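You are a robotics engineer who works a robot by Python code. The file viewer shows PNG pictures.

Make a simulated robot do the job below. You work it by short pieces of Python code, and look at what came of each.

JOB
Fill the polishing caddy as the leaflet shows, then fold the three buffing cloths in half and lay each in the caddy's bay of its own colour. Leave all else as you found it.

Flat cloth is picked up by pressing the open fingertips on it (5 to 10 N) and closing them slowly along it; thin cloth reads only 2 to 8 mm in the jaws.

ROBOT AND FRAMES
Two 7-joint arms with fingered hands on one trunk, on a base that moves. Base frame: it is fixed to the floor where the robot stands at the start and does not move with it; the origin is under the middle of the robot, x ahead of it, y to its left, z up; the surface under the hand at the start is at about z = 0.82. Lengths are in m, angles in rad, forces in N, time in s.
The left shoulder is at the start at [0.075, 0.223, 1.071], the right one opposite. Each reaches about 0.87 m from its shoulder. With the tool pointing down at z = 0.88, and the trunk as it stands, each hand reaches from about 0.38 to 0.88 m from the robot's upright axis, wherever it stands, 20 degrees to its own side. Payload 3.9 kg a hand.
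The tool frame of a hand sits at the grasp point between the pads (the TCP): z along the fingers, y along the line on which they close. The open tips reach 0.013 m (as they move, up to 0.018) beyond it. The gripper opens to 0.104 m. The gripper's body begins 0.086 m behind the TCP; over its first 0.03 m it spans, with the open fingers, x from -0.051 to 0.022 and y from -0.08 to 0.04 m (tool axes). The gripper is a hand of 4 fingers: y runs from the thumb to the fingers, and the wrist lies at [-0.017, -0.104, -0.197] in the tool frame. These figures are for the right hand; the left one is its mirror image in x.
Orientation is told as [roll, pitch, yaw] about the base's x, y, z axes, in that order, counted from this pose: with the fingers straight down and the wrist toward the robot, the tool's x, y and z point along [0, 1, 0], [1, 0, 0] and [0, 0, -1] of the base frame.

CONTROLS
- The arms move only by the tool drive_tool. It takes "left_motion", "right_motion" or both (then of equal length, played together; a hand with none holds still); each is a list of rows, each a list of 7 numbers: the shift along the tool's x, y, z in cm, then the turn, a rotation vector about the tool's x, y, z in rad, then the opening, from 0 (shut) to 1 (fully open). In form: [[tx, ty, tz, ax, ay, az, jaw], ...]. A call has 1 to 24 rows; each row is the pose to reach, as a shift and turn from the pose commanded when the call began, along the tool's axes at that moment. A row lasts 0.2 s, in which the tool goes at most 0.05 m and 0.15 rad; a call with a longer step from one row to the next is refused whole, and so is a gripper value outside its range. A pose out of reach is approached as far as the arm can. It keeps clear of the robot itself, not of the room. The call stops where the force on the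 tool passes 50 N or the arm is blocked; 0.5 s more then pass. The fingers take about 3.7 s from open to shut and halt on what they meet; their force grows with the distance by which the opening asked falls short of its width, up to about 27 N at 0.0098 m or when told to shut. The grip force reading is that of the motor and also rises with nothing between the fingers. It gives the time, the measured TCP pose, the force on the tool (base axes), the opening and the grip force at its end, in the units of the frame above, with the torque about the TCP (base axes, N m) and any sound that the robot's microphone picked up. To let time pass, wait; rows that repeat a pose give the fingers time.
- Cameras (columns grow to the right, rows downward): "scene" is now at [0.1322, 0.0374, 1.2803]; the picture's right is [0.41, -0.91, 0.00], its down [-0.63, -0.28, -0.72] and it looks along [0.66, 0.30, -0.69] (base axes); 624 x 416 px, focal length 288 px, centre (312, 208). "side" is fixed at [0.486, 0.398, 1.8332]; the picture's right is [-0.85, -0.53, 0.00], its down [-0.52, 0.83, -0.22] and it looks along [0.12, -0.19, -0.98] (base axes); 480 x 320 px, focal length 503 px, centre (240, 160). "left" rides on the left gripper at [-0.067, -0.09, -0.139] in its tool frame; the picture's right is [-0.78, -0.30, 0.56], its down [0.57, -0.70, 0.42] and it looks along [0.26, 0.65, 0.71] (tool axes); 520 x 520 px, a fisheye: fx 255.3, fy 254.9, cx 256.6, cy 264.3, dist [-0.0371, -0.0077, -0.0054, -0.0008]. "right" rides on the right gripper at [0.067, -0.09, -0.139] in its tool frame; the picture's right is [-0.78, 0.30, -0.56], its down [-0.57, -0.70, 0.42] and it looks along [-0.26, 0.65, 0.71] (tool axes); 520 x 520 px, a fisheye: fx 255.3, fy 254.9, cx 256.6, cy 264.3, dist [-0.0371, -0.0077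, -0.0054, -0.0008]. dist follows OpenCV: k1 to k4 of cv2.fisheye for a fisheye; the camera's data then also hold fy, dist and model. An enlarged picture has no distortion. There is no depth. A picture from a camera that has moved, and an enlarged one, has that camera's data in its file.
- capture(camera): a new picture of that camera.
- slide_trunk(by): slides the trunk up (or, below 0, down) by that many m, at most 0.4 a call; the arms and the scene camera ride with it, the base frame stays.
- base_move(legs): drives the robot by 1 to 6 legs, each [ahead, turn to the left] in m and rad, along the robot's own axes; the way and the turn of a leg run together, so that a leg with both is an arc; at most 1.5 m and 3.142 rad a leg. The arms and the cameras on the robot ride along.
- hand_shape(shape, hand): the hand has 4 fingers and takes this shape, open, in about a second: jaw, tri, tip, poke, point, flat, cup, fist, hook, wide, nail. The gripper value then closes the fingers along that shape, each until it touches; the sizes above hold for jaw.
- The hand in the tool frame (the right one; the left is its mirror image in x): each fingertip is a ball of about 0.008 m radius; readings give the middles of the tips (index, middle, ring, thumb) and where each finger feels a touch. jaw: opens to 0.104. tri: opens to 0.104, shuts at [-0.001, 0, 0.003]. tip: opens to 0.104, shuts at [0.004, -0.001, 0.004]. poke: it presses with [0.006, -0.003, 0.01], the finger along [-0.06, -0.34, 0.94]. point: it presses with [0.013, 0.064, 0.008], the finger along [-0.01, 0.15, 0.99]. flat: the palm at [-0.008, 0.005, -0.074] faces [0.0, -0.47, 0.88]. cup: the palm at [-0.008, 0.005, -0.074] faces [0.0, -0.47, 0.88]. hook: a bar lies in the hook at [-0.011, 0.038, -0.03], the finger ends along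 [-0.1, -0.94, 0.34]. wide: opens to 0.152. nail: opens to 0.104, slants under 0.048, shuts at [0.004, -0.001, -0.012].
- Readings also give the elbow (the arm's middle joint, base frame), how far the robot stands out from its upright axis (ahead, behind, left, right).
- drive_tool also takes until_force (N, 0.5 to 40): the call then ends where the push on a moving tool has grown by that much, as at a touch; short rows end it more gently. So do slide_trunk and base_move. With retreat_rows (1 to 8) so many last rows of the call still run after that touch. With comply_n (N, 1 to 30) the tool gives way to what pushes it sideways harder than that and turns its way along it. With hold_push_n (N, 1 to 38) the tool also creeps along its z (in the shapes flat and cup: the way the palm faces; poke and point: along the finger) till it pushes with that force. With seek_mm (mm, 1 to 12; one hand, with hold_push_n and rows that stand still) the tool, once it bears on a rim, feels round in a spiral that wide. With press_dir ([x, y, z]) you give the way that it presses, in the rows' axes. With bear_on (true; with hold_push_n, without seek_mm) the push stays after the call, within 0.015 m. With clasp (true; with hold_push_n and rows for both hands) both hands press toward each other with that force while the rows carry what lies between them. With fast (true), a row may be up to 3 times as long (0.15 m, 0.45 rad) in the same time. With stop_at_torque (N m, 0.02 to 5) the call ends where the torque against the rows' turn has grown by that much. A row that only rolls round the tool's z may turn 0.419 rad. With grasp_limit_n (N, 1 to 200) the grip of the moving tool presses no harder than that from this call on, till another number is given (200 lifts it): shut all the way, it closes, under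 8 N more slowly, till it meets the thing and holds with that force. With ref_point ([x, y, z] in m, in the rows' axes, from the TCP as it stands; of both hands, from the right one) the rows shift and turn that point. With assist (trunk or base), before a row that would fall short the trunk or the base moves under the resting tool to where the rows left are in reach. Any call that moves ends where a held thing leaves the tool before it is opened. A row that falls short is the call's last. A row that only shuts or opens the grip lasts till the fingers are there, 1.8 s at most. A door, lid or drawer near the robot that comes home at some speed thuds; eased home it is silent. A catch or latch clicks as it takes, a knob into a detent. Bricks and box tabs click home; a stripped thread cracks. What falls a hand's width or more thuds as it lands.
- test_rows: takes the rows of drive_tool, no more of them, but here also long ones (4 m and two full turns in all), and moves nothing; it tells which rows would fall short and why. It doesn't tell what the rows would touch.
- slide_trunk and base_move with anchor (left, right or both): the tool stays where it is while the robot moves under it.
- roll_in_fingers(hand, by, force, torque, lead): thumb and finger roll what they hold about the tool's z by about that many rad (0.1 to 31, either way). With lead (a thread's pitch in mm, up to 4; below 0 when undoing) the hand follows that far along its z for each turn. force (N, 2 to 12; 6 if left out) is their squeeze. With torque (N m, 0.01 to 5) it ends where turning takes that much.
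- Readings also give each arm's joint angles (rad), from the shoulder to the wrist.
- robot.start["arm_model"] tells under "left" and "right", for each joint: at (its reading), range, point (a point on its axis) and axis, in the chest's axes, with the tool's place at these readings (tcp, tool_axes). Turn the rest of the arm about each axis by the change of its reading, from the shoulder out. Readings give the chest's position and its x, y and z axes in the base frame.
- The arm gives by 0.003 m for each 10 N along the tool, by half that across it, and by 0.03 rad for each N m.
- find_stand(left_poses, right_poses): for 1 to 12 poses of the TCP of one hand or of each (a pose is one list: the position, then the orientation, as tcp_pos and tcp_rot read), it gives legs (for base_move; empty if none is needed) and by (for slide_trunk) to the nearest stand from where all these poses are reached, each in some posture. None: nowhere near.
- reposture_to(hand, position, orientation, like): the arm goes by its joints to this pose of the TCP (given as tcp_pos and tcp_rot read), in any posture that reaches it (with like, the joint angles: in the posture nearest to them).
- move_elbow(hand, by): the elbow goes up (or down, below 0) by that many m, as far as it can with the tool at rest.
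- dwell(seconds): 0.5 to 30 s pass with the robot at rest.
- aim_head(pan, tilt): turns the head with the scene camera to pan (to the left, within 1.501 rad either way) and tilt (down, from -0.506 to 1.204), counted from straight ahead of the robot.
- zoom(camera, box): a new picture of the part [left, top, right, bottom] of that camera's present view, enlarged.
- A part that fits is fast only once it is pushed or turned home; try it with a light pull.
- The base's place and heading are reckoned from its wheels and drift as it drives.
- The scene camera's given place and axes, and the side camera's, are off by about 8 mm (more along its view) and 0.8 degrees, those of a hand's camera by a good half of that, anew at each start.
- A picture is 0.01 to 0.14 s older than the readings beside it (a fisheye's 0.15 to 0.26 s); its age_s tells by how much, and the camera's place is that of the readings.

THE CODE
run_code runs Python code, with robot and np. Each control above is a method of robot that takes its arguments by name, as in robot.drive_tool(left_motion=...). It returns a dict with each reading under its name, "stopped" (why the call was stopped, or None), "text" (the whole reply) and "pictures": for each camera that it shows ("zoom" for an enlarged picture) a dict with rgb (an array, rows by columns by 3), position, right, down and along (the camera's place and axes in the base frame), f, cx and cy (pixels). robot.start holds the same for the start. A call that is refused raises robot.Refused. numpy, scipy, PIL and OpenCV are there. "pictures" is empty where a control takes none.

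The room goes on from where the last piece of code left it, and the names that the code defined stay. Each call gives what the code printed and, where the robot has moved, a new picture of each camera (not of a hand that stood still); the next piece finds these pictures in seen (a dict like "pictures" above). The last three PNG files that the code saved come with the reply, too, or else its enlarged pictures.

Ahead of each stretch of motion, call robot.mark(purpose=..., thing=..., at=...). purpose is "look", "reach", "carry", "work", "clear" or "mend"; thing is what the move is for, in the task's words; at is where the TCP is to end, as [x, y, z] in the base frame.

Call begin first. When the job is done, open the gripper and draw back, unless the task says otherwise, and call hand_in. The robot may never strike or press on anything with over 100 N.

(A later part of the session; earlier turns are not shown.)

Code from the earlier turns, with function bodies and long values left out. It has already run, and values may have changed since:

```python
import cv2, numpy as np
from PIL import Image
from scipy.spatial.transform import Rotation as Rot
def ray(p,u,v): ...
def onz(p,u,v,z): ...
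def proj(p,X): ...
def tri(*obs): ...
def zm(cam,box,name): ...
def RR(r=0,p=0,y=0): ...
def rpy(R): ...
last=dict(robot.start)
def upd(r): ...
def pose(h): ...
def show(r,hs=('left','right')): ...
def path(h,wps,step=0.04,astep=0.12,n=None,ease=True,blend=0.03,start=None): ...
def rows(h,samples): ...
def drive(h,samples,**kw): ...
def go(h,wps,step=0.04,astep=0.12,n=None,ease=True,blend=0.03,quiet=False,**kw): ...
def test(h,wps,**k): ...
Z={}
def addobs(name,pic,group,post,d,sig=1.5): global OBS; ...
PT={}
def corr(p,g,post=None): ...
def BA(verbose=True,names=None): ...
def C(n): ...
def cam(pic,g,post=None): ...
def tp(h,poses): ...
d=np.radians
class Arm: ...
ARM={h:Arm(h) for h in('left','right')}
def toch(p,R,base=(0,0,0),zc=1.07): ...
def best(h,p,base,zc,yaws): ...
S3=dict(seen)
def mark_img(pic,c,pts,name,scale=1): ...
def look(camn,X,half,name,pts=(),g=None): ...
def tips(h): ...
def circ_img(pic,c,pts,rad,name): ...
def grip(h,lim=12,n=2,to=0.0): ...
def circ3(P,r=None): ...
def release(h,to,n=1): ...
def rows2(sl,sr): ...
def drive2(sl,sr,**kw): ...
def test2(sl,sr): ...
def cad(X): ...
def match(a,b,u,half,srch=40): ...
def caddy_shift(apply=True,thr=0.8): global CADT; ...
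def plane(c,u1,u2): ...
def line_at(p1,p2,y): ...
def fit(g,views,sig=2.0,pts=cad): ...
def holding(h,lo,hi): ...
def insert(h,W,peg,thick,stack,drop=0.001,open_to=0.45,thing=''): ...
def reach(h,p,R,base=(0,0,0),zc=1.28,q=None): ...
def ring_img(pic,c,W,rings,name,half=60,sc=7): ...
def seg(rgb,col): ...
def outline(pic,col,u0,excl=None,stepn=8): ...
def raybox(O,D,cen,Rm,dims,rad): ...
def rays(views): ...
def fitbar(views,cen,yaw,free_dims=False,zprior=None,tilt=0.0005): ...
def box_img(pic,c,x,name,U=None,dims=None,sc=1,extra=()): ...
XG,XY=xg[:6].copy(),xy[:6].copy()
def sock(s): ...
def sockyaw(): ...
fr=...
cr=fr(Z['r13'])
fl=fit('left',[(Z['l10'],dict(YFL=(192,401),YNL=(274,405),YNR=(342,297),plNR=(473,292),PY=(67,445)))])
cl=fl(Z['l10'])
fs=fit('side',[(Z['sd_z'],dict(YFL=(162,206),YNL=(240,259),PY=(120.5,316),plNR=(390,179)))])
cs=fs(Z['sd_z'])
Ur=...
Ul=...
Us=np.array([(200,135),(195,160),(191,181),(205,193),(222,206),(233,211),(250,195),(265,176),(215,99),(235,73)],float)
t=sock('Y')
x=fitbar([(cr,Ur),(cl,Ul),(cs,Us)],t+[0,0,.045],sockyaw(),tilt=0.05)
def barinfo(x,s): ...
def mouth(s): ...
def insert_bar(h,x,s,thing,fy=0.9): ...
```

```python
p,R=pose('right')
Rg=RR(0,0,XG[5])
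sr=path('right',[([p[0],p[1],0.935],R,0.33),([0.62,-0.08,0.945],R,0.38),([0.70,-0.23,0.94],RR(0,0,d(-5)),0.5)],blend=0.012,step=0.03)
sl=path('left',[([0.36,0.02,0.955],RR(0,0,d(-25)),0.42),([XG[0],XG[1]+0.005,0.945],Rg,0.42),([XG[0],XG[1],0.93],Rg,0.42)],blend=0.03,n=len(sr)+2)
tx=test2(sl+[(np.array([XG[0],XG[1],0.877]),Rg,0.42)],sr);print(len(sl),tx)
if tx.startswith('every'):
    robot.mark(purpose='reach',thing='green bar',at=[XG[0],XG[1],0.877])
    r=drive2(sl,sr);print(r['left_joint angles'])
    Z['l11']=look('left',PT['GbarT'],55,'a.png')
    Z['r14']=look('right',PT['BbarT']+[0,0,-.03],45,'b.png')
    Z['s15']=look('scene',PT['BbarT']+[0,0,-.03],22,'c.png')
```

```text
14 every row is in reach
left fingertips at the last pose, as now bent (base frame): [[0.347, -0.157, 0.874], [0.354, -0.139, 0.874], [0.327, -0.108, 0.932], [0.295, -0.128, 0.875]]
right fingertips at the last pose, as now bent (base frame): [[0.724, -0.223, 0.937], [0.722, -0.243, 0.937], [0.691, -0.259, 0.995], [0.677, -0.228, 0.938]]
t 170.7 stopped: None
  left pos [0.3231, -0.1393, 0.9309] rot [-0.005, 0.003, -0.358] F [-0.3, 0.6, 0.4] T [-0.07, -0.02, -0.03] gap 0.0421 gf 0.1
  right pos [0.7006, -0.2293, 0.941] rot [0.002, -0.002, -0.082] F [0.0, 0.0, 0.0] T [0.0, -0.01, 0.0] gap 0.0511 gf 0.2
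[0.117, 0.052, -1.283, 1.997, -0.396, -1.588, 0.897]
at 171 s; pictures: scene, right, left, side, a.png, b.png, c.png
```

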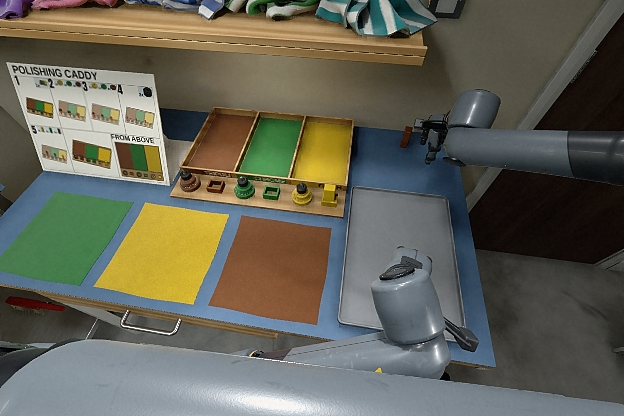

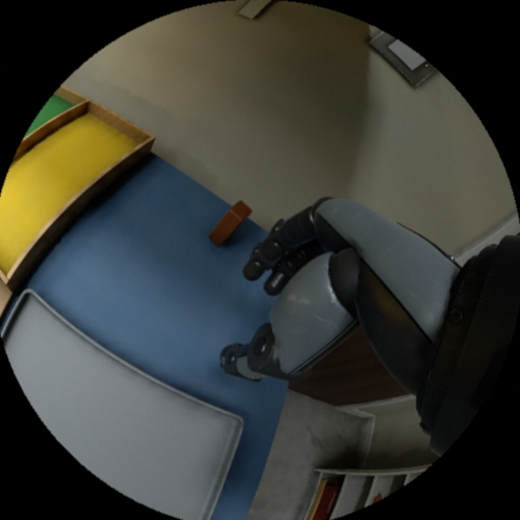

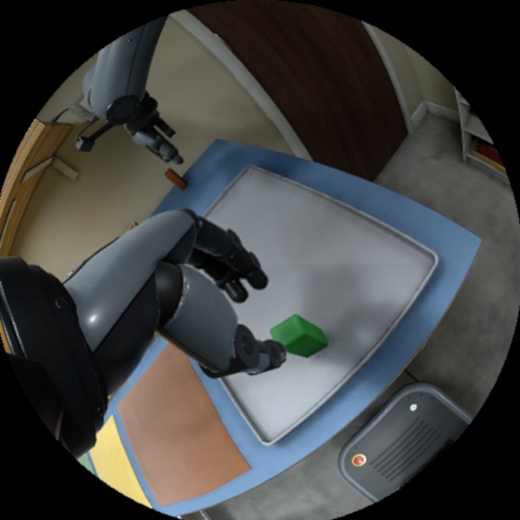

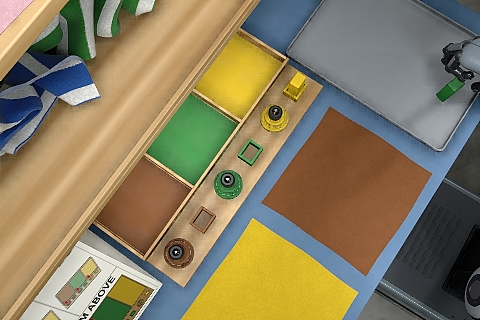

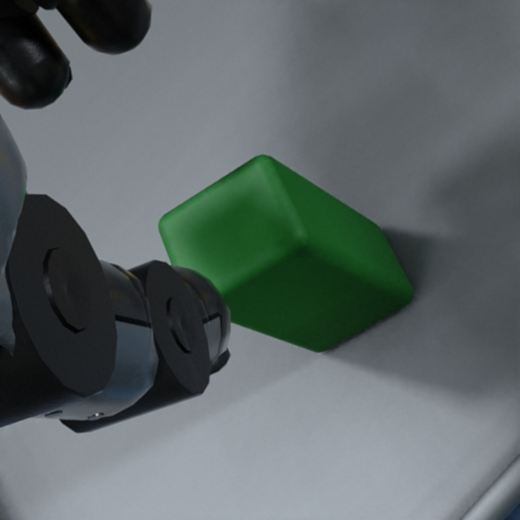

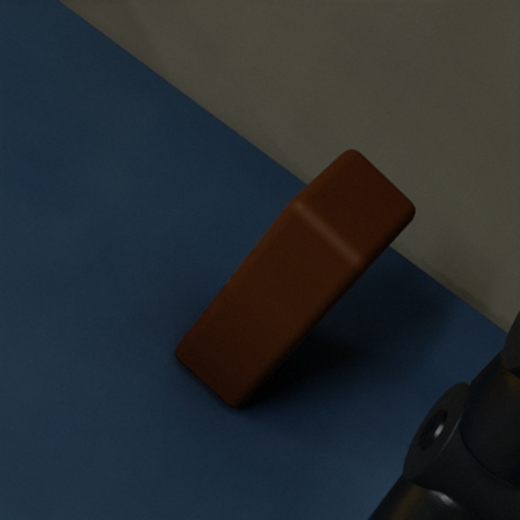

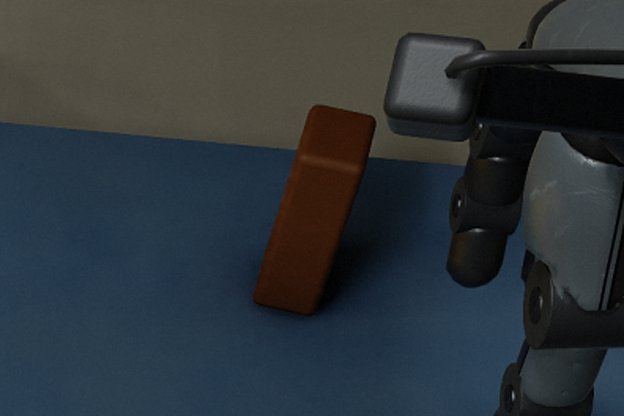

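```python
xb=fitbar([(cam(Z['s15'],'scene','s3'),outline(Z['s15'],'B',(310,220))),(C('s4_c'),outline(Z['s4_c'],'B',(255,120)))],PT['BbarT']-[0,0,.033],d(80),zprior=(0.851,.001))
xb2=fitbar([(cam(Z['r14'],'right'),outline(Z['r14'],'B',(290,280)))],xb[:3],xb[5],zprior=(0.853,.002))
U=outline(Z['l11'],'G',(280,230),excl=lambda u:u[0]<240 and u[1]>255)
x=fitbar([(cam(Z['l11'],'left'),U)],XG[:3],XG[5],zprior=(XG[2],.002))
tgt=np.array([x[0],x[1],0.877])+Rg[:,1]*0.001-Rg[:,0]*0.0005
r=go('left',[([tgt[0],tgt[1],0.91],Rg,0.42),(tgt,Rg,0.42)],step=0.012,blend=0.002)
r=grip('left',12,1)
assert holding('left',0.009,0.02)
t=sock('G');Rq=RR(0,0,sockyaw())
robot.mark(purpose='carry',thing='green bar',at=[t[0],t[1],0.885])
p,R=pose('left')
wp=[([p[0],p[1],0.925],R),([t[0]-.04,t[1]-0.01,0.93],Rq),([t[0]+0.001,t[1],0.915],Rq)]
tx=test('left',wp);print(tx[:200])
if tx.startswith('every'):
    r=go('left',wp,blend=0.025,step=0.038);print(r['left_touch'])
    Z['l12']=look('left',t+[0,0,0.025],60,'a.png')
    Z['s16']=look('scene',t+[0,0,0.025],28,'b.png')
    Z['sd_z']=look('side',t+[0,0,0.025],28,'d.png')
    Z['l12g']=look('left',(cad('PY')+sock('Y'))/2,60,'c.png')
```

```text
bar [ 0.8593 -0.2028  0.8476 -0.      0.0001  1.3161] rms mm 0.2653812220901199
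bar [ 0.8599 -0.2071  0.8506  0.0001  0.      1.3382] rms mm 0.32225161890259857
bar [ 0.3219 -0.1371  0.8586 -0.0001 -0.     -0.3543] rms mm 0.1187299983510619
t 172.2 stopped: None
  left pos [0.3225, -0.1374, 0.8768] rot [-0.002, -0.005, -0.349] F [-0.1, 0.1, 0.0] T [0.0, -0.01, -0.01] gap 0.0421 gf 0.1
t 173.9 stopped: None
  left pos [0.3226, -0.1374, 0.8767] rot [-0.002, -0.005, -0.349] F [-0.1, 0.0, 0.3] T [0.02, 0.02, -0.01] gap 0.0173 gf 11.8
[[-0.0073, 0.0158, 0.0045], [0.0111, 0.0178, 0.0047], [0.0298, -0.0073, -0.0581], [0.0014, -0.0167, 0.0036]] [('left_touch', [[-0.008, 0.0107, 0.0036], [0.0114, 0.011, 0.0041], None, [0.0015, -0.0109, 0.0033]])]
every row is in reach
left fingertips at the last pose, as now bent (base frame): [[0.617, 0.177, 0.913], [0.619, 0.196, 0.913], [0.596, 0.216, 0.976], [0.585, 0.188, 0.914]]
t 177.2 stopped: None
  left pos [0.6016, 0.1865, 0.9166] rot [0.007, 0.0, -0.044] F [-0.4, 0.3, -0.5] T [-0.02, -0.04, -0.02] gap 0.0173 gf 12.0
[[-0.008, 0.0108, 0.005], [0.0112, 0.0109, 0.003], None, [0.0013, -0.0112, 0.0034]]
at 177 s; pictures: scene, left, side, b.png, d.png, c.png
```

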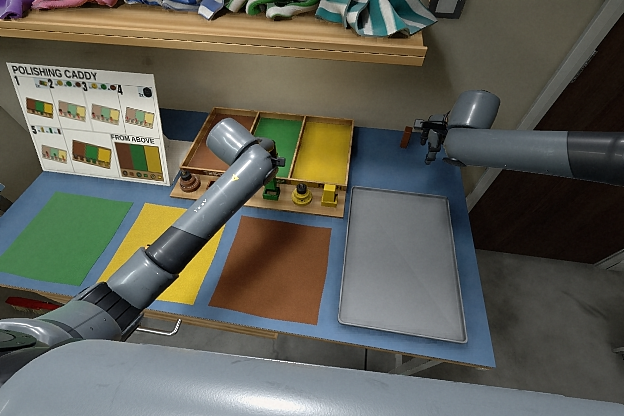

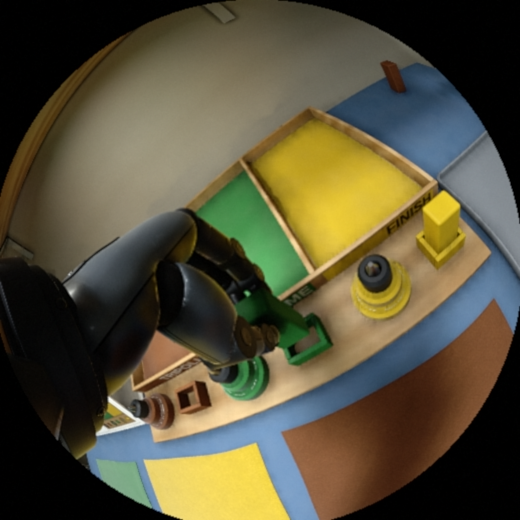

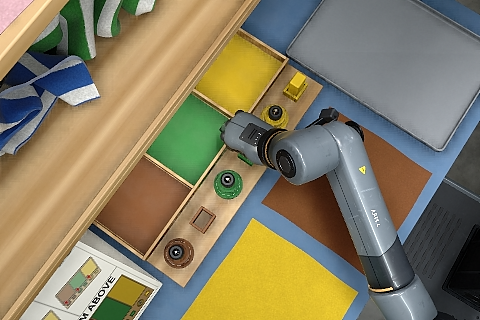

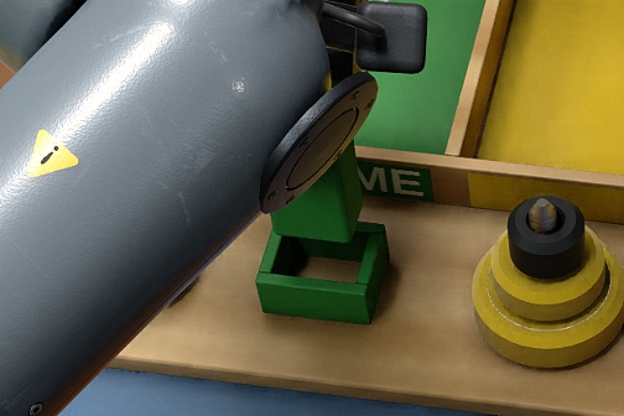

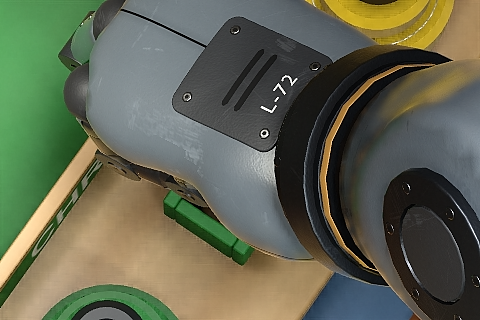

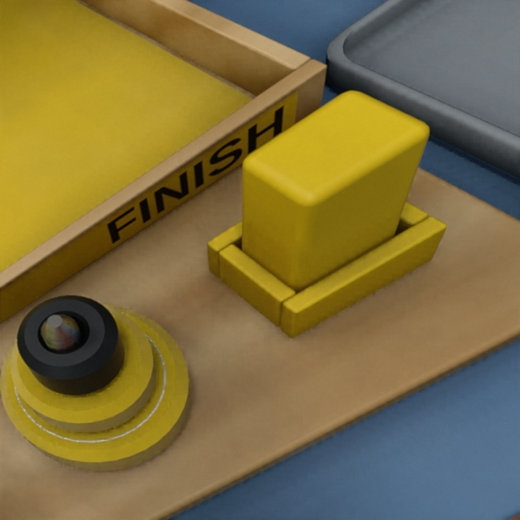

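```python
def bright(pic,name,g=0.6,sc=1.6):
    im=np.clip(255*(pic['rgb']/255.)**g,0,255).astype(np.uint8);Image.fromarray(cv2.resize(im,None,fx=sc,fy=sc,interpolation=cv2.INTER_CUBIC)).save(name)
bright(Z['l12'],'a.png',sc=2)
im=np.clip(255*(Z['s16']['rgb'][130:340,230:410]/255.)**0.6,0,255).astype(np.uint8);Image.fromarray(cv2.resize(im,None,fx=4,fy=4,interpolation=cv2.INTER_CUBIC)).save('b.png')
```

```text
at 177 s; pictures: a.png, b.png
```

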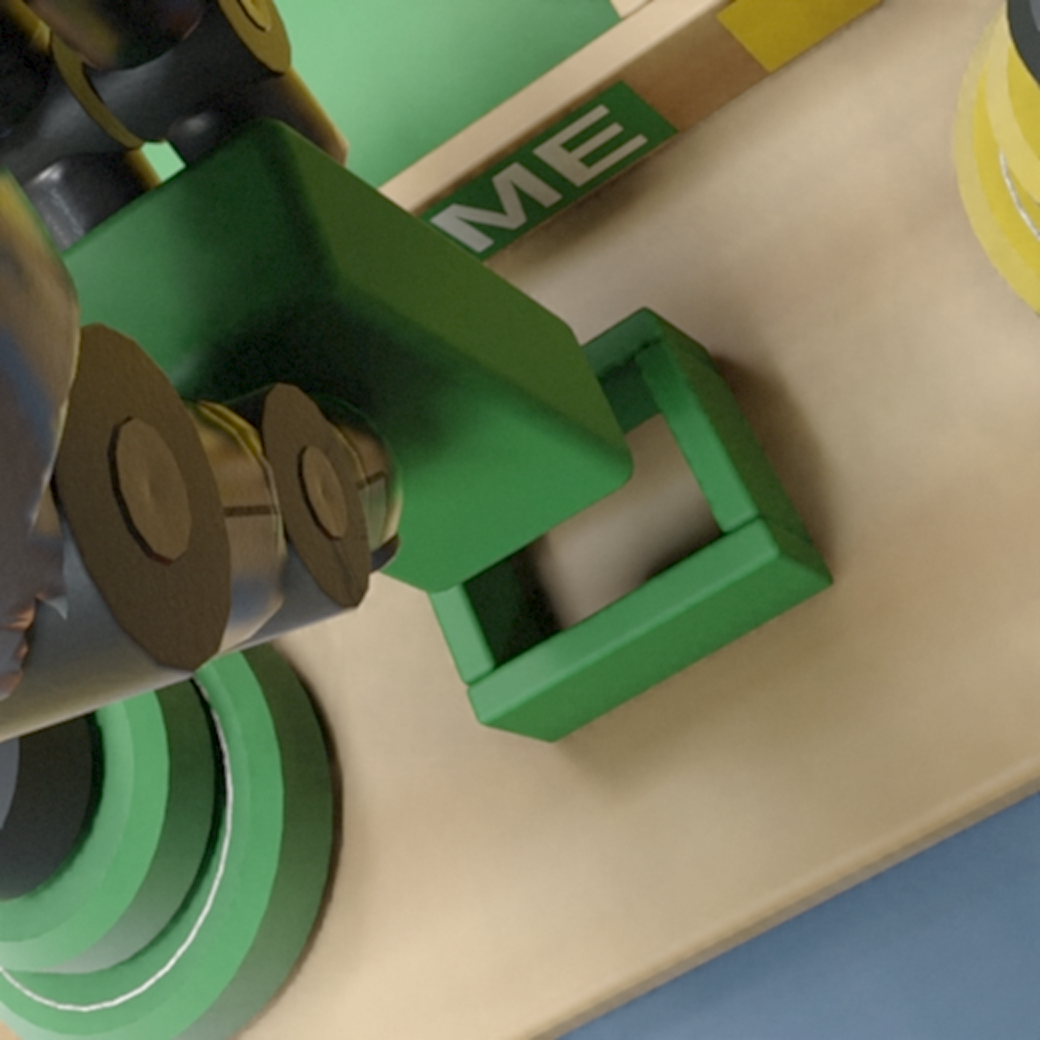

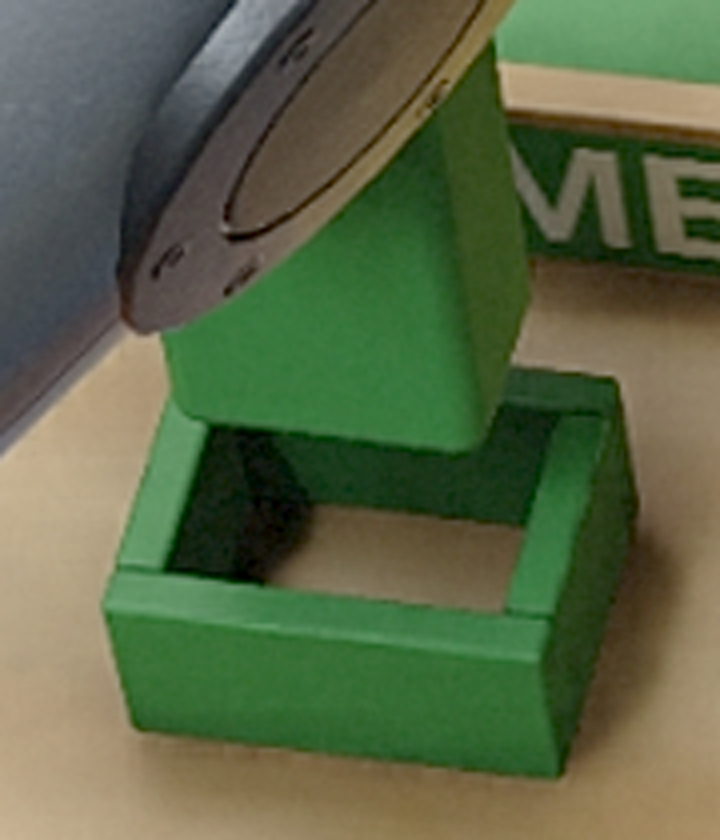

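```python
h2=lambda u:np.array(u)/2.;s4=lambda u:np.array(u)/4.+[230,130]
fl=fit('left',[(Z['l12'],dict(GFR=h2((645,306)),GNR=h2((783,553)),GNL=h2((478,723)))),(Z['l12g'],dict(PY=(56,322),YFL=(207,244),YNL=(294,314),YNR=(448,226)))]);cl=fl(Z['l12'])
fs=fit('scene',[(Z['s16'],dict(GFR=s4((620,378)),GNR=s4((541,660)),GNL=s4((103,608)),PY=(542,201)))]);cs=fs(Z['s16'])
Ul=h2([(100,224),(200,162),(268,119),(320,150),(400,207),(480,261),(545,308),(590,368),(615,422),(633,465),(600,499),(540,536),(480,572),(441,591),(405,581)])
Us=s4([(166,360),(200,421),(300,433),(420,448),(465,452),(497,408),(517,345),(528,270),(514,170),(502,85)])
t=sock('G')
x=fitbar([(cl,Ul),(cs,Us)],t+[0,0,.045],sockyaw(),tilt=0.05)
b,Rm=barinfo(x,'G')
box_img(Z['l12'],cl,x,'a.png',Ul,extra=[mouth('G')],sc=1.5);box_img(Z['s16'],cs,x,'b.png',Us,extra=[mouth('G')],sc=1.5)
```

```text
left corr [ 0.0015 -0.0003 -0.0021 -0.0017  0.0009 -0.0004] res [ 2.7  0.6 -1.4 -2.1  0.2  1.1 -1.5  0.4  0.8  1.  -1.2 -0.6  0.8 -0.2]
scene corr [ 0.0002  0.      0.0001  0.0003 -0.0008 -0.0004] res [ 0.4  0.5  0.9 -1.7 -0.6 -1.  -0.7  1.8]
bar [ 0.6022  0.1857  0.8987  0.0132  0.0267 -0.0538] rms mm 0.13309226459480406
bottom-socket [ 0.0022 -0.0012  0.0168] dyaw -0.009534155549165806 tilt [0.0132 0.0267]
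at 177 s; pictures: a.png, b.png
```

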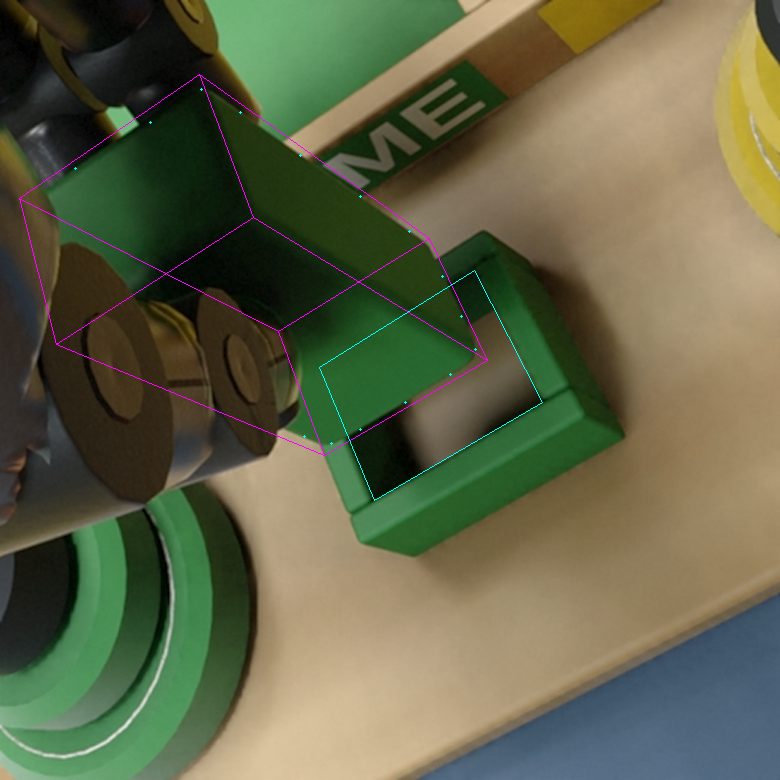

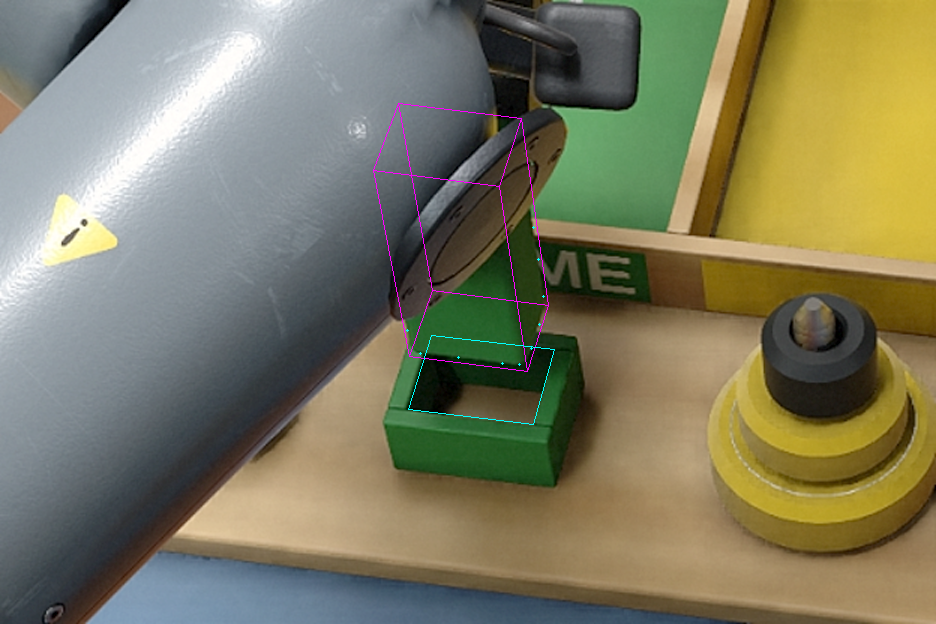

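```python
r=insert_bar('left',x,'G','green bar')
z=look('left',sock('G')+[0,0,0.01],60,'a.png')
z=look('scene',sock('G')+[0,0,0.01],28,'b.png')
print(last['stands out'],last['robot x, y, heading'])
```

```text
bottom-socket [ 0.0022 -0.0012  0.0168] dyaw -0.009534155549165806 tilt [0.0132 0.0267]
[0.5985 0.1882 0.9166] 0.9048116076283851 0.881011607628385
t 179.3 stopped: None
  left pos [0.5986, 0.1875, 0.8808] rot [-0.007, -0.019, -0.044] F [-0.6, 0.1, -0.2] T [-0.01, 0.01, -0.03] gap 0.0158 gf 11.9
[[-0.0085, 0.0109, 0.0032], [0.0109, 0.0118, 0.0044], None, [-0.0004, -0.0108, 0.0032]]
t 180.8 stopped: None
  left pos [0.5988, 0.1876, 0.8813] rot [-0.007, -0.019, -0.044] F [0.0, 0.3, -0.1] T [-0.02, -0.01, -0.03] gap 0.0317 gf 0.0
[0.77, 0.24, 0.41, 0.48] [-0.0007, -0.0013, -0.003]
at 181 s; pictures: scene, left, side, a.png, b.png
```

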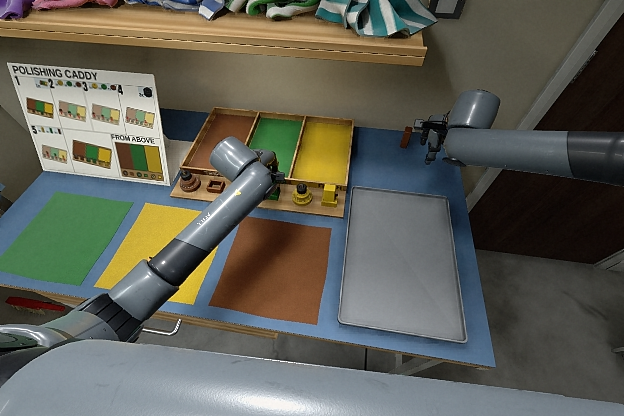

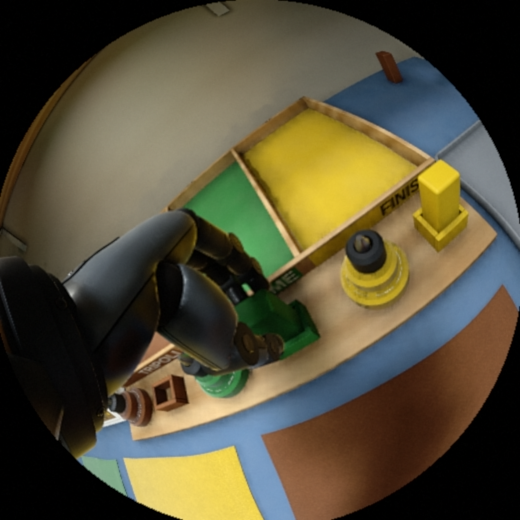

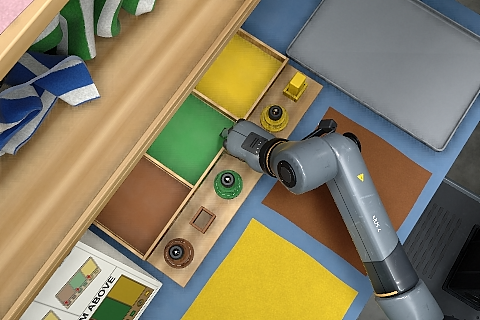

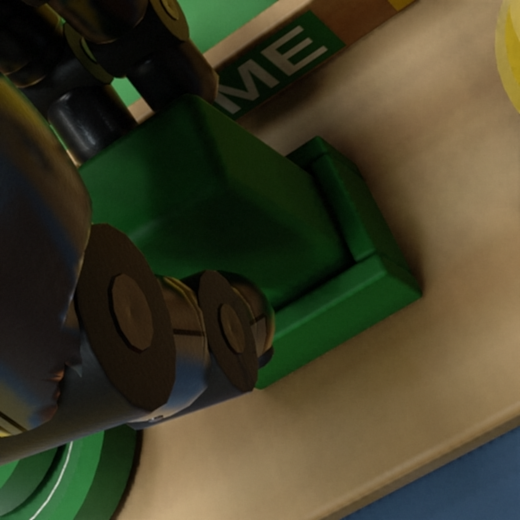

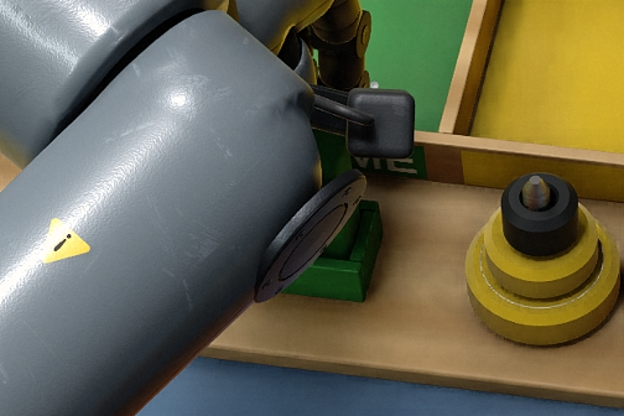

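```python
import os,glob
fs_=sorted(glob.glob('*.png'),key=os.path.getmtime)
print(len(fs_),[f for f in fs_ if 'left' in f][-40:])
f=[f for f in fs_ if 'left' in f][-1];print(Image.open(f).info)
```

```text
5 []
Traceback (most recent call last):
  File "code81", line 5, in <module>
    f=[f for f in fs_ if 'left' in f][-1];print(Image.open(f).info)
      ~~~~~~~~~~~~~~~~~~~~~~~~~~~~~~~^^^^
IndexError: list index out of range
at 181 s; pictures: none, as the robot has not moved
```

```python
Z['sd_base']=zm('side',[360,160,480,320],'a.png')
def caps(h,q,chest,heading=0.0):
    a=ARM[h];p,R,P,A=a.fk(np.array(q));B=Rot.from_euler('z',heading).as_matrix()
    p=B@p+chest;R=B@R;P=P@B.T+chest;A=A@B.T;m=1 if h=='right' else -1
    e5=P[4]+A[4]*((P[5]-P[4])@A[4]);u6=(P[5]-e5)/np.linalg.norm(P[5]-e5);u7=(P[6]-P[5])/0.055
    T=lambda x,y,z:p+R@np.array([m*x,y,z])
    return dict(upper=(P[1],P[3],0.058),elbow=(P[3],P[4],0.052),fore=(P[4],e5,0.04),j6=(e5-u6*0.015,P[5],0.036),j7=(P[5]-u7*0.025,P[6]+u7*0.01,0.041),
        flange=(P[6],P[6]+u7*0.035,0.04),palm1=(T(0.003,-0.035,-0.11),T(0.005,0.015,-0.075),0.024),palm2=(T(-0.028,-0.035,-0.11),T(-0.03,0.015,-0.075),0.024),cam=(T(0.06,-0.1,-0.148),T(0.067,-0.09,-0.139),0.022),camarm=(P[6]+u7*0.02,T(0.06,-0.1,-0.148),0.012),
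        fing=(T(-0.011,0.025,-0.07),T(-0.011,0.035,-0.035),0.03),thumb=(T(0,-0.035,-0.07),T(0,-0.035,-0.03),0.018))
def caps_img(pic,c,cs,name,sc=2):
    im=cv2.resize(pic['rgb'],None,fx=sc,fy=sc,interpolation=cv2.INTER_CUBIC)
    rng=np.random.default_rng(0);V=rng.normal(size=(150,3));V/=np.linalg.norm(V,axis=1)[:,None]
    for cp in cs:
        for k,(a,b,r) in cp.items():
            pts=np.vstack([a+V*r,b+V*r])
            if ((pts-c['position'])@c['along']).min()<0.05: continue
            hull=cv2.convexHull(np.array([proj(c,x)*sc for x in pts],np.float32));cv2.polylines(im,[np.round(hull).astype(np.int32)],True,(255,0,255),1)
    Image.fromarray(im).save(name)
def curcaps(h): return caps(h,last[h+'_joint angles'],np.array(last['chest position']),last['robot x, y, heading'][2])
ps=robot.capture(camera='scene')['pictures']['scene'];pd=robot.capture(camera='side')['pictures']['side']
caps_img(ps,cam(ps,'scene'),[curcaps('left'),curcaps('right')],'b.png')
caps_img(pd,cam(pd,'side'),[curcaps('left'),curcaps('right')],'c.png')
```

```text
at 181 s; pictures: a.png, b.png, c.png
```

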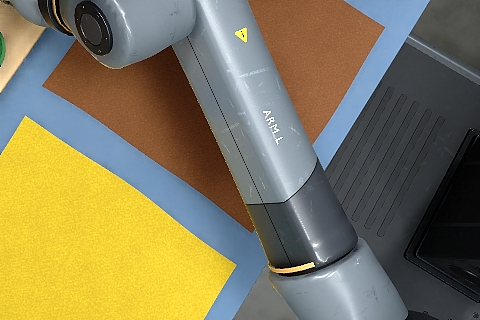

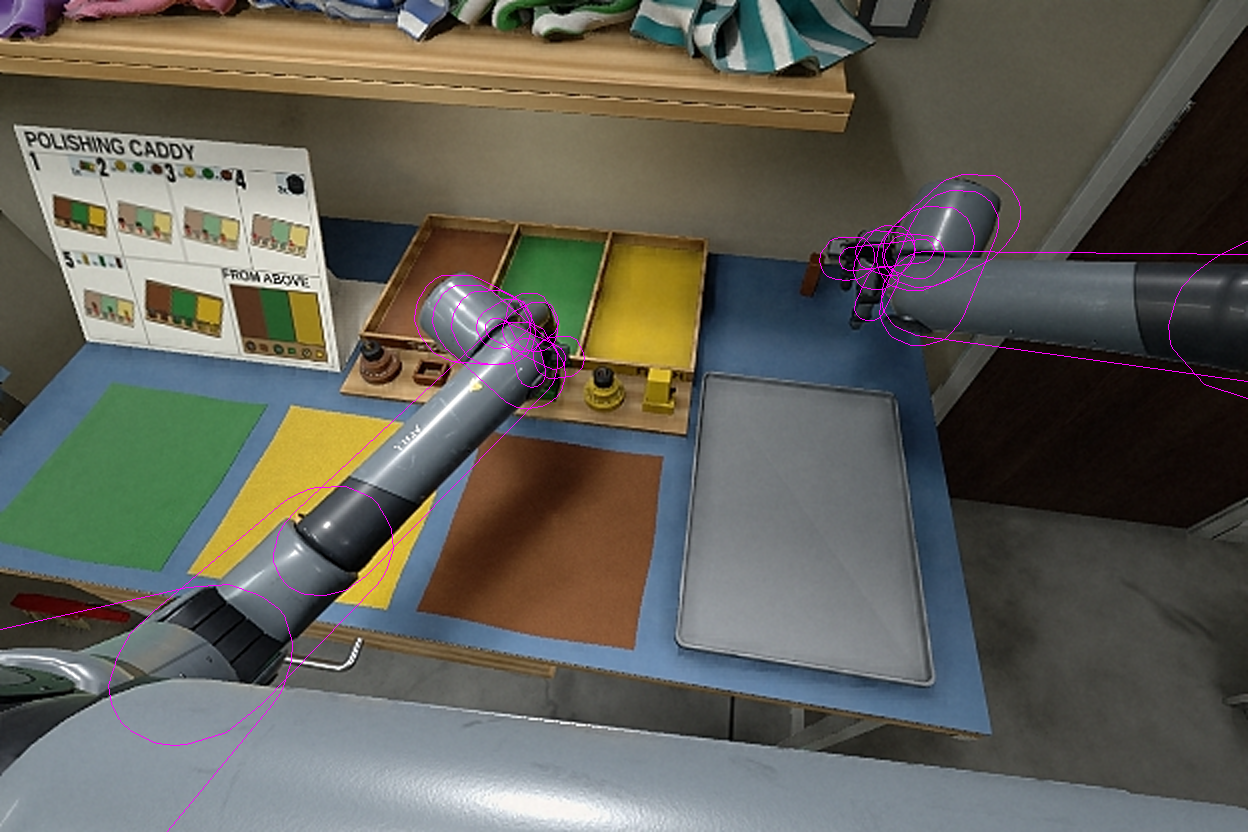

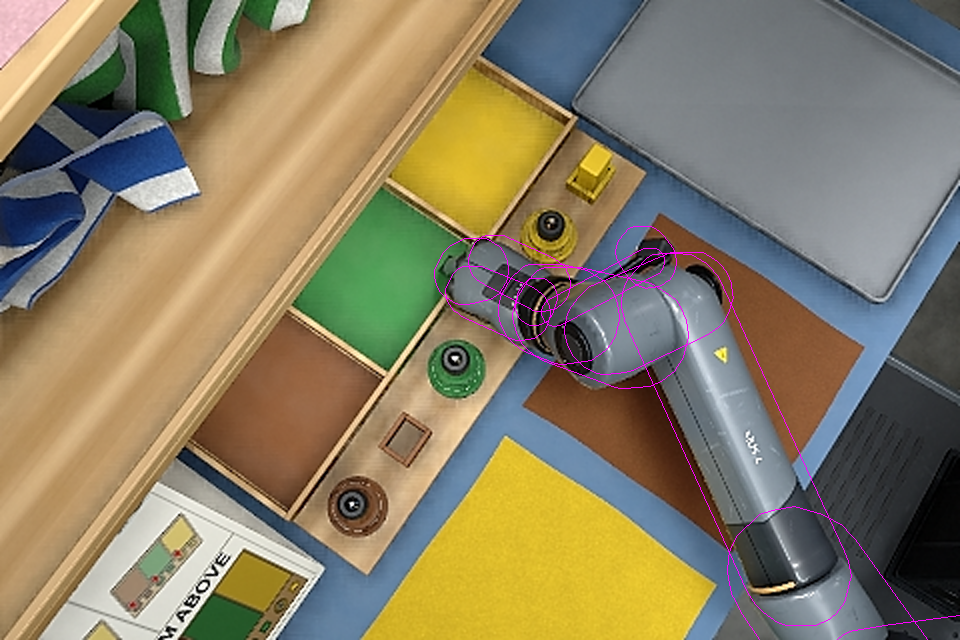

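```python
c=cam(Z['sd_base'],'side','sd')
for z in(0.1,0.2,0.3): print(z,'column foot',[np.round(onz(c,*u,z),3) for u in[(412,258),(472,130),(470,305)]],'base right edge',[np.round(onz(c,*u,z),3) for u in[(412,42),(478,78)]])
c3=cam(S3['scene'],'scene','s3')
ZT=0.8185
print('bench edge',[np.round(onz(c3,*u,ZT),3) for u in[(0,284),(200,318),(494,366)]])
print('handle',[np.round(onz(c3,*u,z),3) for z in(0.72,0.76) for u in[(122,324),(176,333)]])
CL={'B':[(241,215.5),(331,228),(317.5,324),(209,305)],'Y':[(145.5,202.5),(229,214),(193.5,304),(93.5,287)],'G':[(55.5,192),(133,202),(80,285),(-4,270)]}
for k,v in CL.items(): print(k,[np.round(onz(c3,*u,ZT+.001)[:2],3) for u in v])
Z['cl_b']=zm('scene',[195,200,345,335],'a.png')
Z['cl_g']=zm('scene',[0,180,165,300],'b.png')
Z['bays']=zm('scene',[170,95,365,205],'c.png')
```

```text
0.1 column foot [array([-0.115,  0.082,  0.1  ]), array([-0.106, -0.162,  0.1  ]), array([-0.23 ,  0.099,  0.1  ])] base right edge [array([ 0.051, -0.244,  0.1  ]), array([-0.075, -0.248,  0.1  ])]
0.2 column foot [array([-0.08,  0.1 ,  0.2 ]), array([-0.071, -0.129,  0.2  ]), array([-0.189,  0.116,  0.2  ])] base right edge [array([ 0.076, -0.207,  0.2  ]), array([-0.042, -0.21 ,  0.2  ])]
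0.3 column foot [array([-0.045,  0.119,  0.3  ]), array([-0.037, -0.097,  0.3  ]), array([-0.147,  0.133,  0.3  ])] base right edge [array([ 0.101, -0.17 ,  0.3  ]), array([-0.009, -0.173,  0.3  ])]
bench edge [array([0.274, 0.789, 0.818]), array([0.249, 0.284, 0.818]), array([ 0.224, -0.337,  0.818])]
handle [array([0.234, 0.517, 0.72 ]), array([0.229, 0.372, 0.72 ]), array([0.228, 0.49 , 0.76 ]), array([0.223, 0.353, 0.76 ])]
B [array([0.525, 0.262]), array([0.511, 0.013]), array([0.265, 0.024]), array([0.279, 0.273])]
Y [array([0.541, 0.545]), array([0.527, 0.296]), array([0.277, 0.309]), array([0.29 , 0.559])]
G [array([0.55 , 0.828]), array([0.539, 0.582]), array([0.292, 0.594]), array([0.305, 0.824])]
at 181 s; pictures: a.png, b.png, c.png
```

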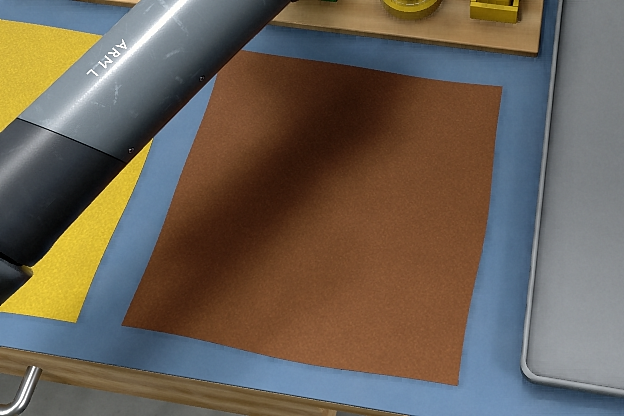

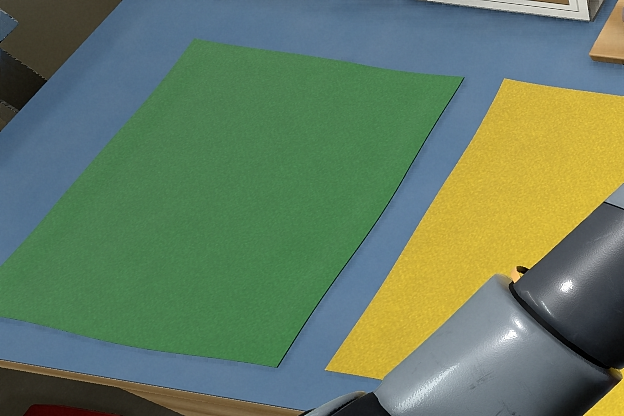

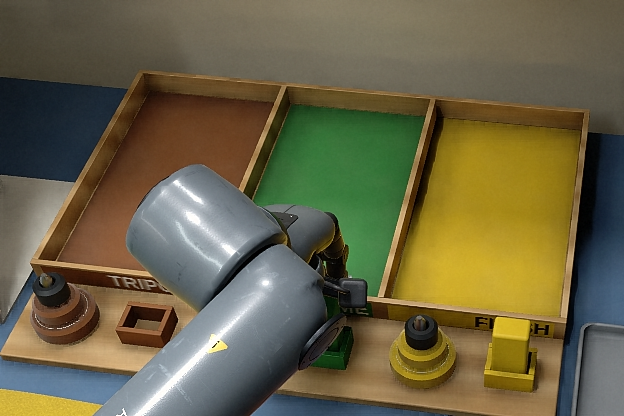

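```python
def caps(h,q,chest,heading=0.0):
    a=ARM[h];p,R,P,A=a.fk(np.array(q));B=Rot.from_euler('z',heading).as_matrix()
    p=B@p+chest;R=B@R;P=P@B.T+chest;A=A@B.T;m=1 if h=='right' else -1
    e5=P[4]+A[4]*((P[5]-P[4])@A[4]);u6=(P[5]-e5)/np.linalg.norm(P[5]-e5);u7=(P[6]-P[5])/0.055
    T=lambda x,y,z:p+R@np.array([m*x,y,z])
    return dict(upper=(P[1],P[3],0.058),elbow=(P[3],P[4],0.05),fore=(P[4],e5,0.035),j6=(e5-u6*0.005,P[5]+u6*0.012,0.04),j7=(P[5]-u7*.008,P[6]+u7*0.01,0.037),
        flange=(P[6],P[6]+u7*0.03,0.036),palm1=(T(0.003,-0.035,-0.11),T(0.005,0.015,-0.075),0.022),palm2=(T(-0.028,-0.035,-0.11),T(-0.03,0.015,-0.075),0.022),cam=(T(0.06,-0.1,-0.148),T(0.067,-0.09,-0.139),0.02),camarm=(P[6]+u7*0.02,T(0.06,-0.1,-0.148),0.012),
        fing=(T(-0.005,0.025,-0.07),T(-0.003,0.028,-0.035),0.022),thumb=(T(0,-0.035,-0.07),T(0,-0.035,-0.035),0.017))
def capspts(cp):
    P=[];r=[];nm=[]
    for k,(a,b,rr) in cp.items():
        n=max(2,int(np.linalg.norm(b-a)/0.015)+1)
        for s in np.linspace(0,1,n):P.append(a+(b-a)*s);r.append(rr);nm.append(k)
    return np.array(P),np.array(r),nm
def sdbox(P,c,Rm,half):
    q=np.abs((P-c)@Rm)-half;return np.linalg.norm(np.maximum(q,0),axis=1)+np.minimum(q.max(1),0)
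Rs=Rot.from_euler('z',-0.062).as_matrix()
SHELF=(np.array([0.663,0,1.186])+Rs@np.array([0.16,0.57,0.06]),Rs,np.array([0.16,0.70,0.06]))
a0=np.array([0.605,0.497,0.8185]);up=np.array([0.7574,0.4899,1.0799])-a0;Ll=np.linalg.norm(up);up/=Ll;ly=np.array([0.062,1,0]);ly-=up*(ly@up);ly/=np.linalg.norm(ly);ln=np.cross(ly,up)
LEAF=(a0+up*Ll/2+ly*0.215+ln*0.01,np.c_[ln,ly,up],np.array([0.012,0.22,Ll/2+.005]))
Rc=Rot.from_euler('z',sockyaw()).as_matrix()
ROW=(cad('PG')*[1,1,0]+[0,-0.035,0.86],Rc,np.array([0.018,0.225,0.038]))
WALLS=(cad('PG')*[1,1,0]+Rc@[0.19,-0.035,0]+[0,0,0.836],Rc,np.array([0.147,0.25,0.018]))
def clear(cp):
    P,r,nm=capspts(cp);out={}
    for k,b in dict(shelf=SHELF,leaf=LEAF,row=ROW,walls=WALLS).items():
        dd=sdbox(P,*b)-r;i=dd.argmin();out[k]=(round(dd[i],3),nm[i])
    return out
def between(a,b):
    P,r,n=capspts(a);Q,s,m=capspts(b);D=np.linalg.norm(P[:,None]-Q[None],axis=2)-r[:,None]-s[None];i,j=np.unravel_index(D.argmin(),D.shape);return round(D[i,j],3),n[i],m[j]
def track(h,poses,q,base,zc,k0=0.01):
    out=[]
    for p,R in poses:
        pc,Rc_=toch(p,R,base,zc);q,e,m,P=ARM[h].ik(pc,Rc_,q,it=14,k0=k0);out.append((q,e,m.min()))
    return out
def fmt(c): return ' '.join('%s %.3f(%s)'%(k,v[0],v[1]) for k,v in c.items() if v[0]<0.06)
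c=cam(Z['bays'],'scene','s3')
for n,u in dict(BLin=(146,76),d1bL=(281,86),d1bR=(287,86),d2bL=(430,98),d2bR=(436,99),BRin=(584,113),FRin=(561,316),d2fR=(385,298),d2fL=(377,297),FLin=(41,258)).items():
    X=onz(c,*u,0.8525);print(n,np.round(X,4),np.round(Rc.T@(X-cad('PG')),4))
q=np.array(last['right_joint angles'])
for hd in np.linspace(0,0.5,6): q=track('right',[pose('right')],q,(0,0,hd),1.28)[0][0]
Rbb=RR(0,0,1.325-np.pi/2)
for p in([0.78,-0.22,0.915],[0.859,-0.206,0.905],[0.859,-0.206,0.873],[0.859,-0.206,0.9],[0.75,-0.21,0.905],[0.6,-0.15,0.96]):
    q,e,m=track('right',[(p,Rbb)],q,(0,0,0.5),1.28)[0];print(p,round(e,4),round(m,2),np.round(q,2),fmt(clear(caps('right',q,np.array([0,0,1.28]),0.5))))
```

```text
BLin [0.9399 0.4537 0.8525] [ 0.3293  0.2029 -0.0408]
d1bL [0.9367 0.3008 0.8525] [ 0.333   0.05   -0.0408]
d1bR [0.9374 0.2943 0.8525] [ 0.3339  0.0435 -0.0408]
d2bL [0.9318 0.1364 0.8525] [ 0.3353 -0.1145 -0.0408]
d2bR [0.9307 0.1297 0.8525] [ 0.3345 -0.1212 -0.0408]
BRin [ 0.9225 -0.0287  0.8525] [ 0.3333 -0.2798 -0.0408]
FRin [ 0.6421 -0.0172  0.8525] [ 0.0527 -0.2807 -0.0408]
d2fR [0.6472 0.1409 0.8525] [ 0.0508 -0.1225 -0.0408]
d2fL [0.6476 0.1483 0.8525] [ 0.0509 -0.1152 -0.0408]
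FLin [0.6635 0.4691 0.8525] [ 0.0526  0.2061 -0.0408]
[0.78, -0.22, 0.915] 0.0 0.87 [ 1.02  1.52 -1.7   1.54  0.8  -0.63  1.64] 
[0.859, -0.206, 0.905] 0.0 0.86 [ 1.07  1.21 -1.7   1.06  1.12 -0.57  1.31] 
[0.859, -0.206, 0.873] 0.0 0.86 [ 1.02  1.13 -1.7   0.95  1.12 -0.52  1.31] 
[0.859, -0.206, 0.9] 0.0 0.88 [ 1.05  1.2  -1.68  1.04  1.11 -0.57  1.31] 
[0.75, -0.21, 0.905] 0.0 0.86 [ 0.97  1.56 -1.69  1.65  0.68 -0.66  1.76] 
[0.6, -0.15, 0.96] 0.0 0.2 [ 0.95  1.85 -1.66  2.32  0.48 -0.99  2.01]
at 181 s; pictures: none, as the robot has not moved
```

```python
p,R=pose('left')
robot.mark(purpose='clear',thing='green bar',at=[0.42,0.27,0.99])
r=go('left',[([p[0],p[1],0.935],R,0.33),([0.53,0.21,0.97],RR(0,0,d(-25)),0.38),([0.42,0.27,0.99],RR(0,0,d(-60)),0.38)],blend=0.012,step=0.035)
robot.mark(purpose='reach',thing='brown bar',at=[0.859,-0.206,0.873])
r=upd(robot.base_move(legs=[[0,0.5]],anchor='right'));show(r);print(r['robot x, y, heading'],r['right_joint angles'],r['chest position'])
S6=robot.capture(camera='scene')['pictures']['scene']
Z['s17']=look('scene',sock('G'),50,'a.png',[cad('PY'),cad('PG'),cad('PB'),cad('plNR'),cad('plNL')])
Z['r15']=look('right',PT['BbarT']+[0,0,-.03],45,'b.png',[xb[:3]+[0,0,.033]])
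```

```text
t 183.4 stopped: None
  left pos [0.4193, 0.2683, 0.9899] rot [0.0, 0.0, -1.044] F [-0.1, 0.3, -0.1] T [-0.03, -0.01, -0.02] gap 0.0389 gf 0.2
t 188.3 stopped: None
  left pos [0.2432, 0.4344, 0.9903] rot [-0.004, 0.002, -0.55] F [-0.3, 0.3, 0.1] T [-0.03, -0.03, -0.02] gap 0.0389 gf 0.1
  right pos [0.6983, -0.2362, 0.9409] rot [-0.003, -0.007, -0.096] F [0.1, 0.5, 0.5] T [-0.07, 0.06, -0.03] gap 0.0511 gf 0.1
[0.0003, -0.0038, 0.491] [0.96, 1.801, -1.716, 1.89, 0.565, -0.552, 1.703] [0.0001, 0.0001, 1.2819]
scene a.png [[449.4, 229.3], [217.3, 110.3], [17.8, 6.6], [572.4, 437.6], [-67.7, 77.5]]
right b.png [[337.1, 206.0]]
at 188 s; pictures: scene, right, left, side, a.png, b.png
```

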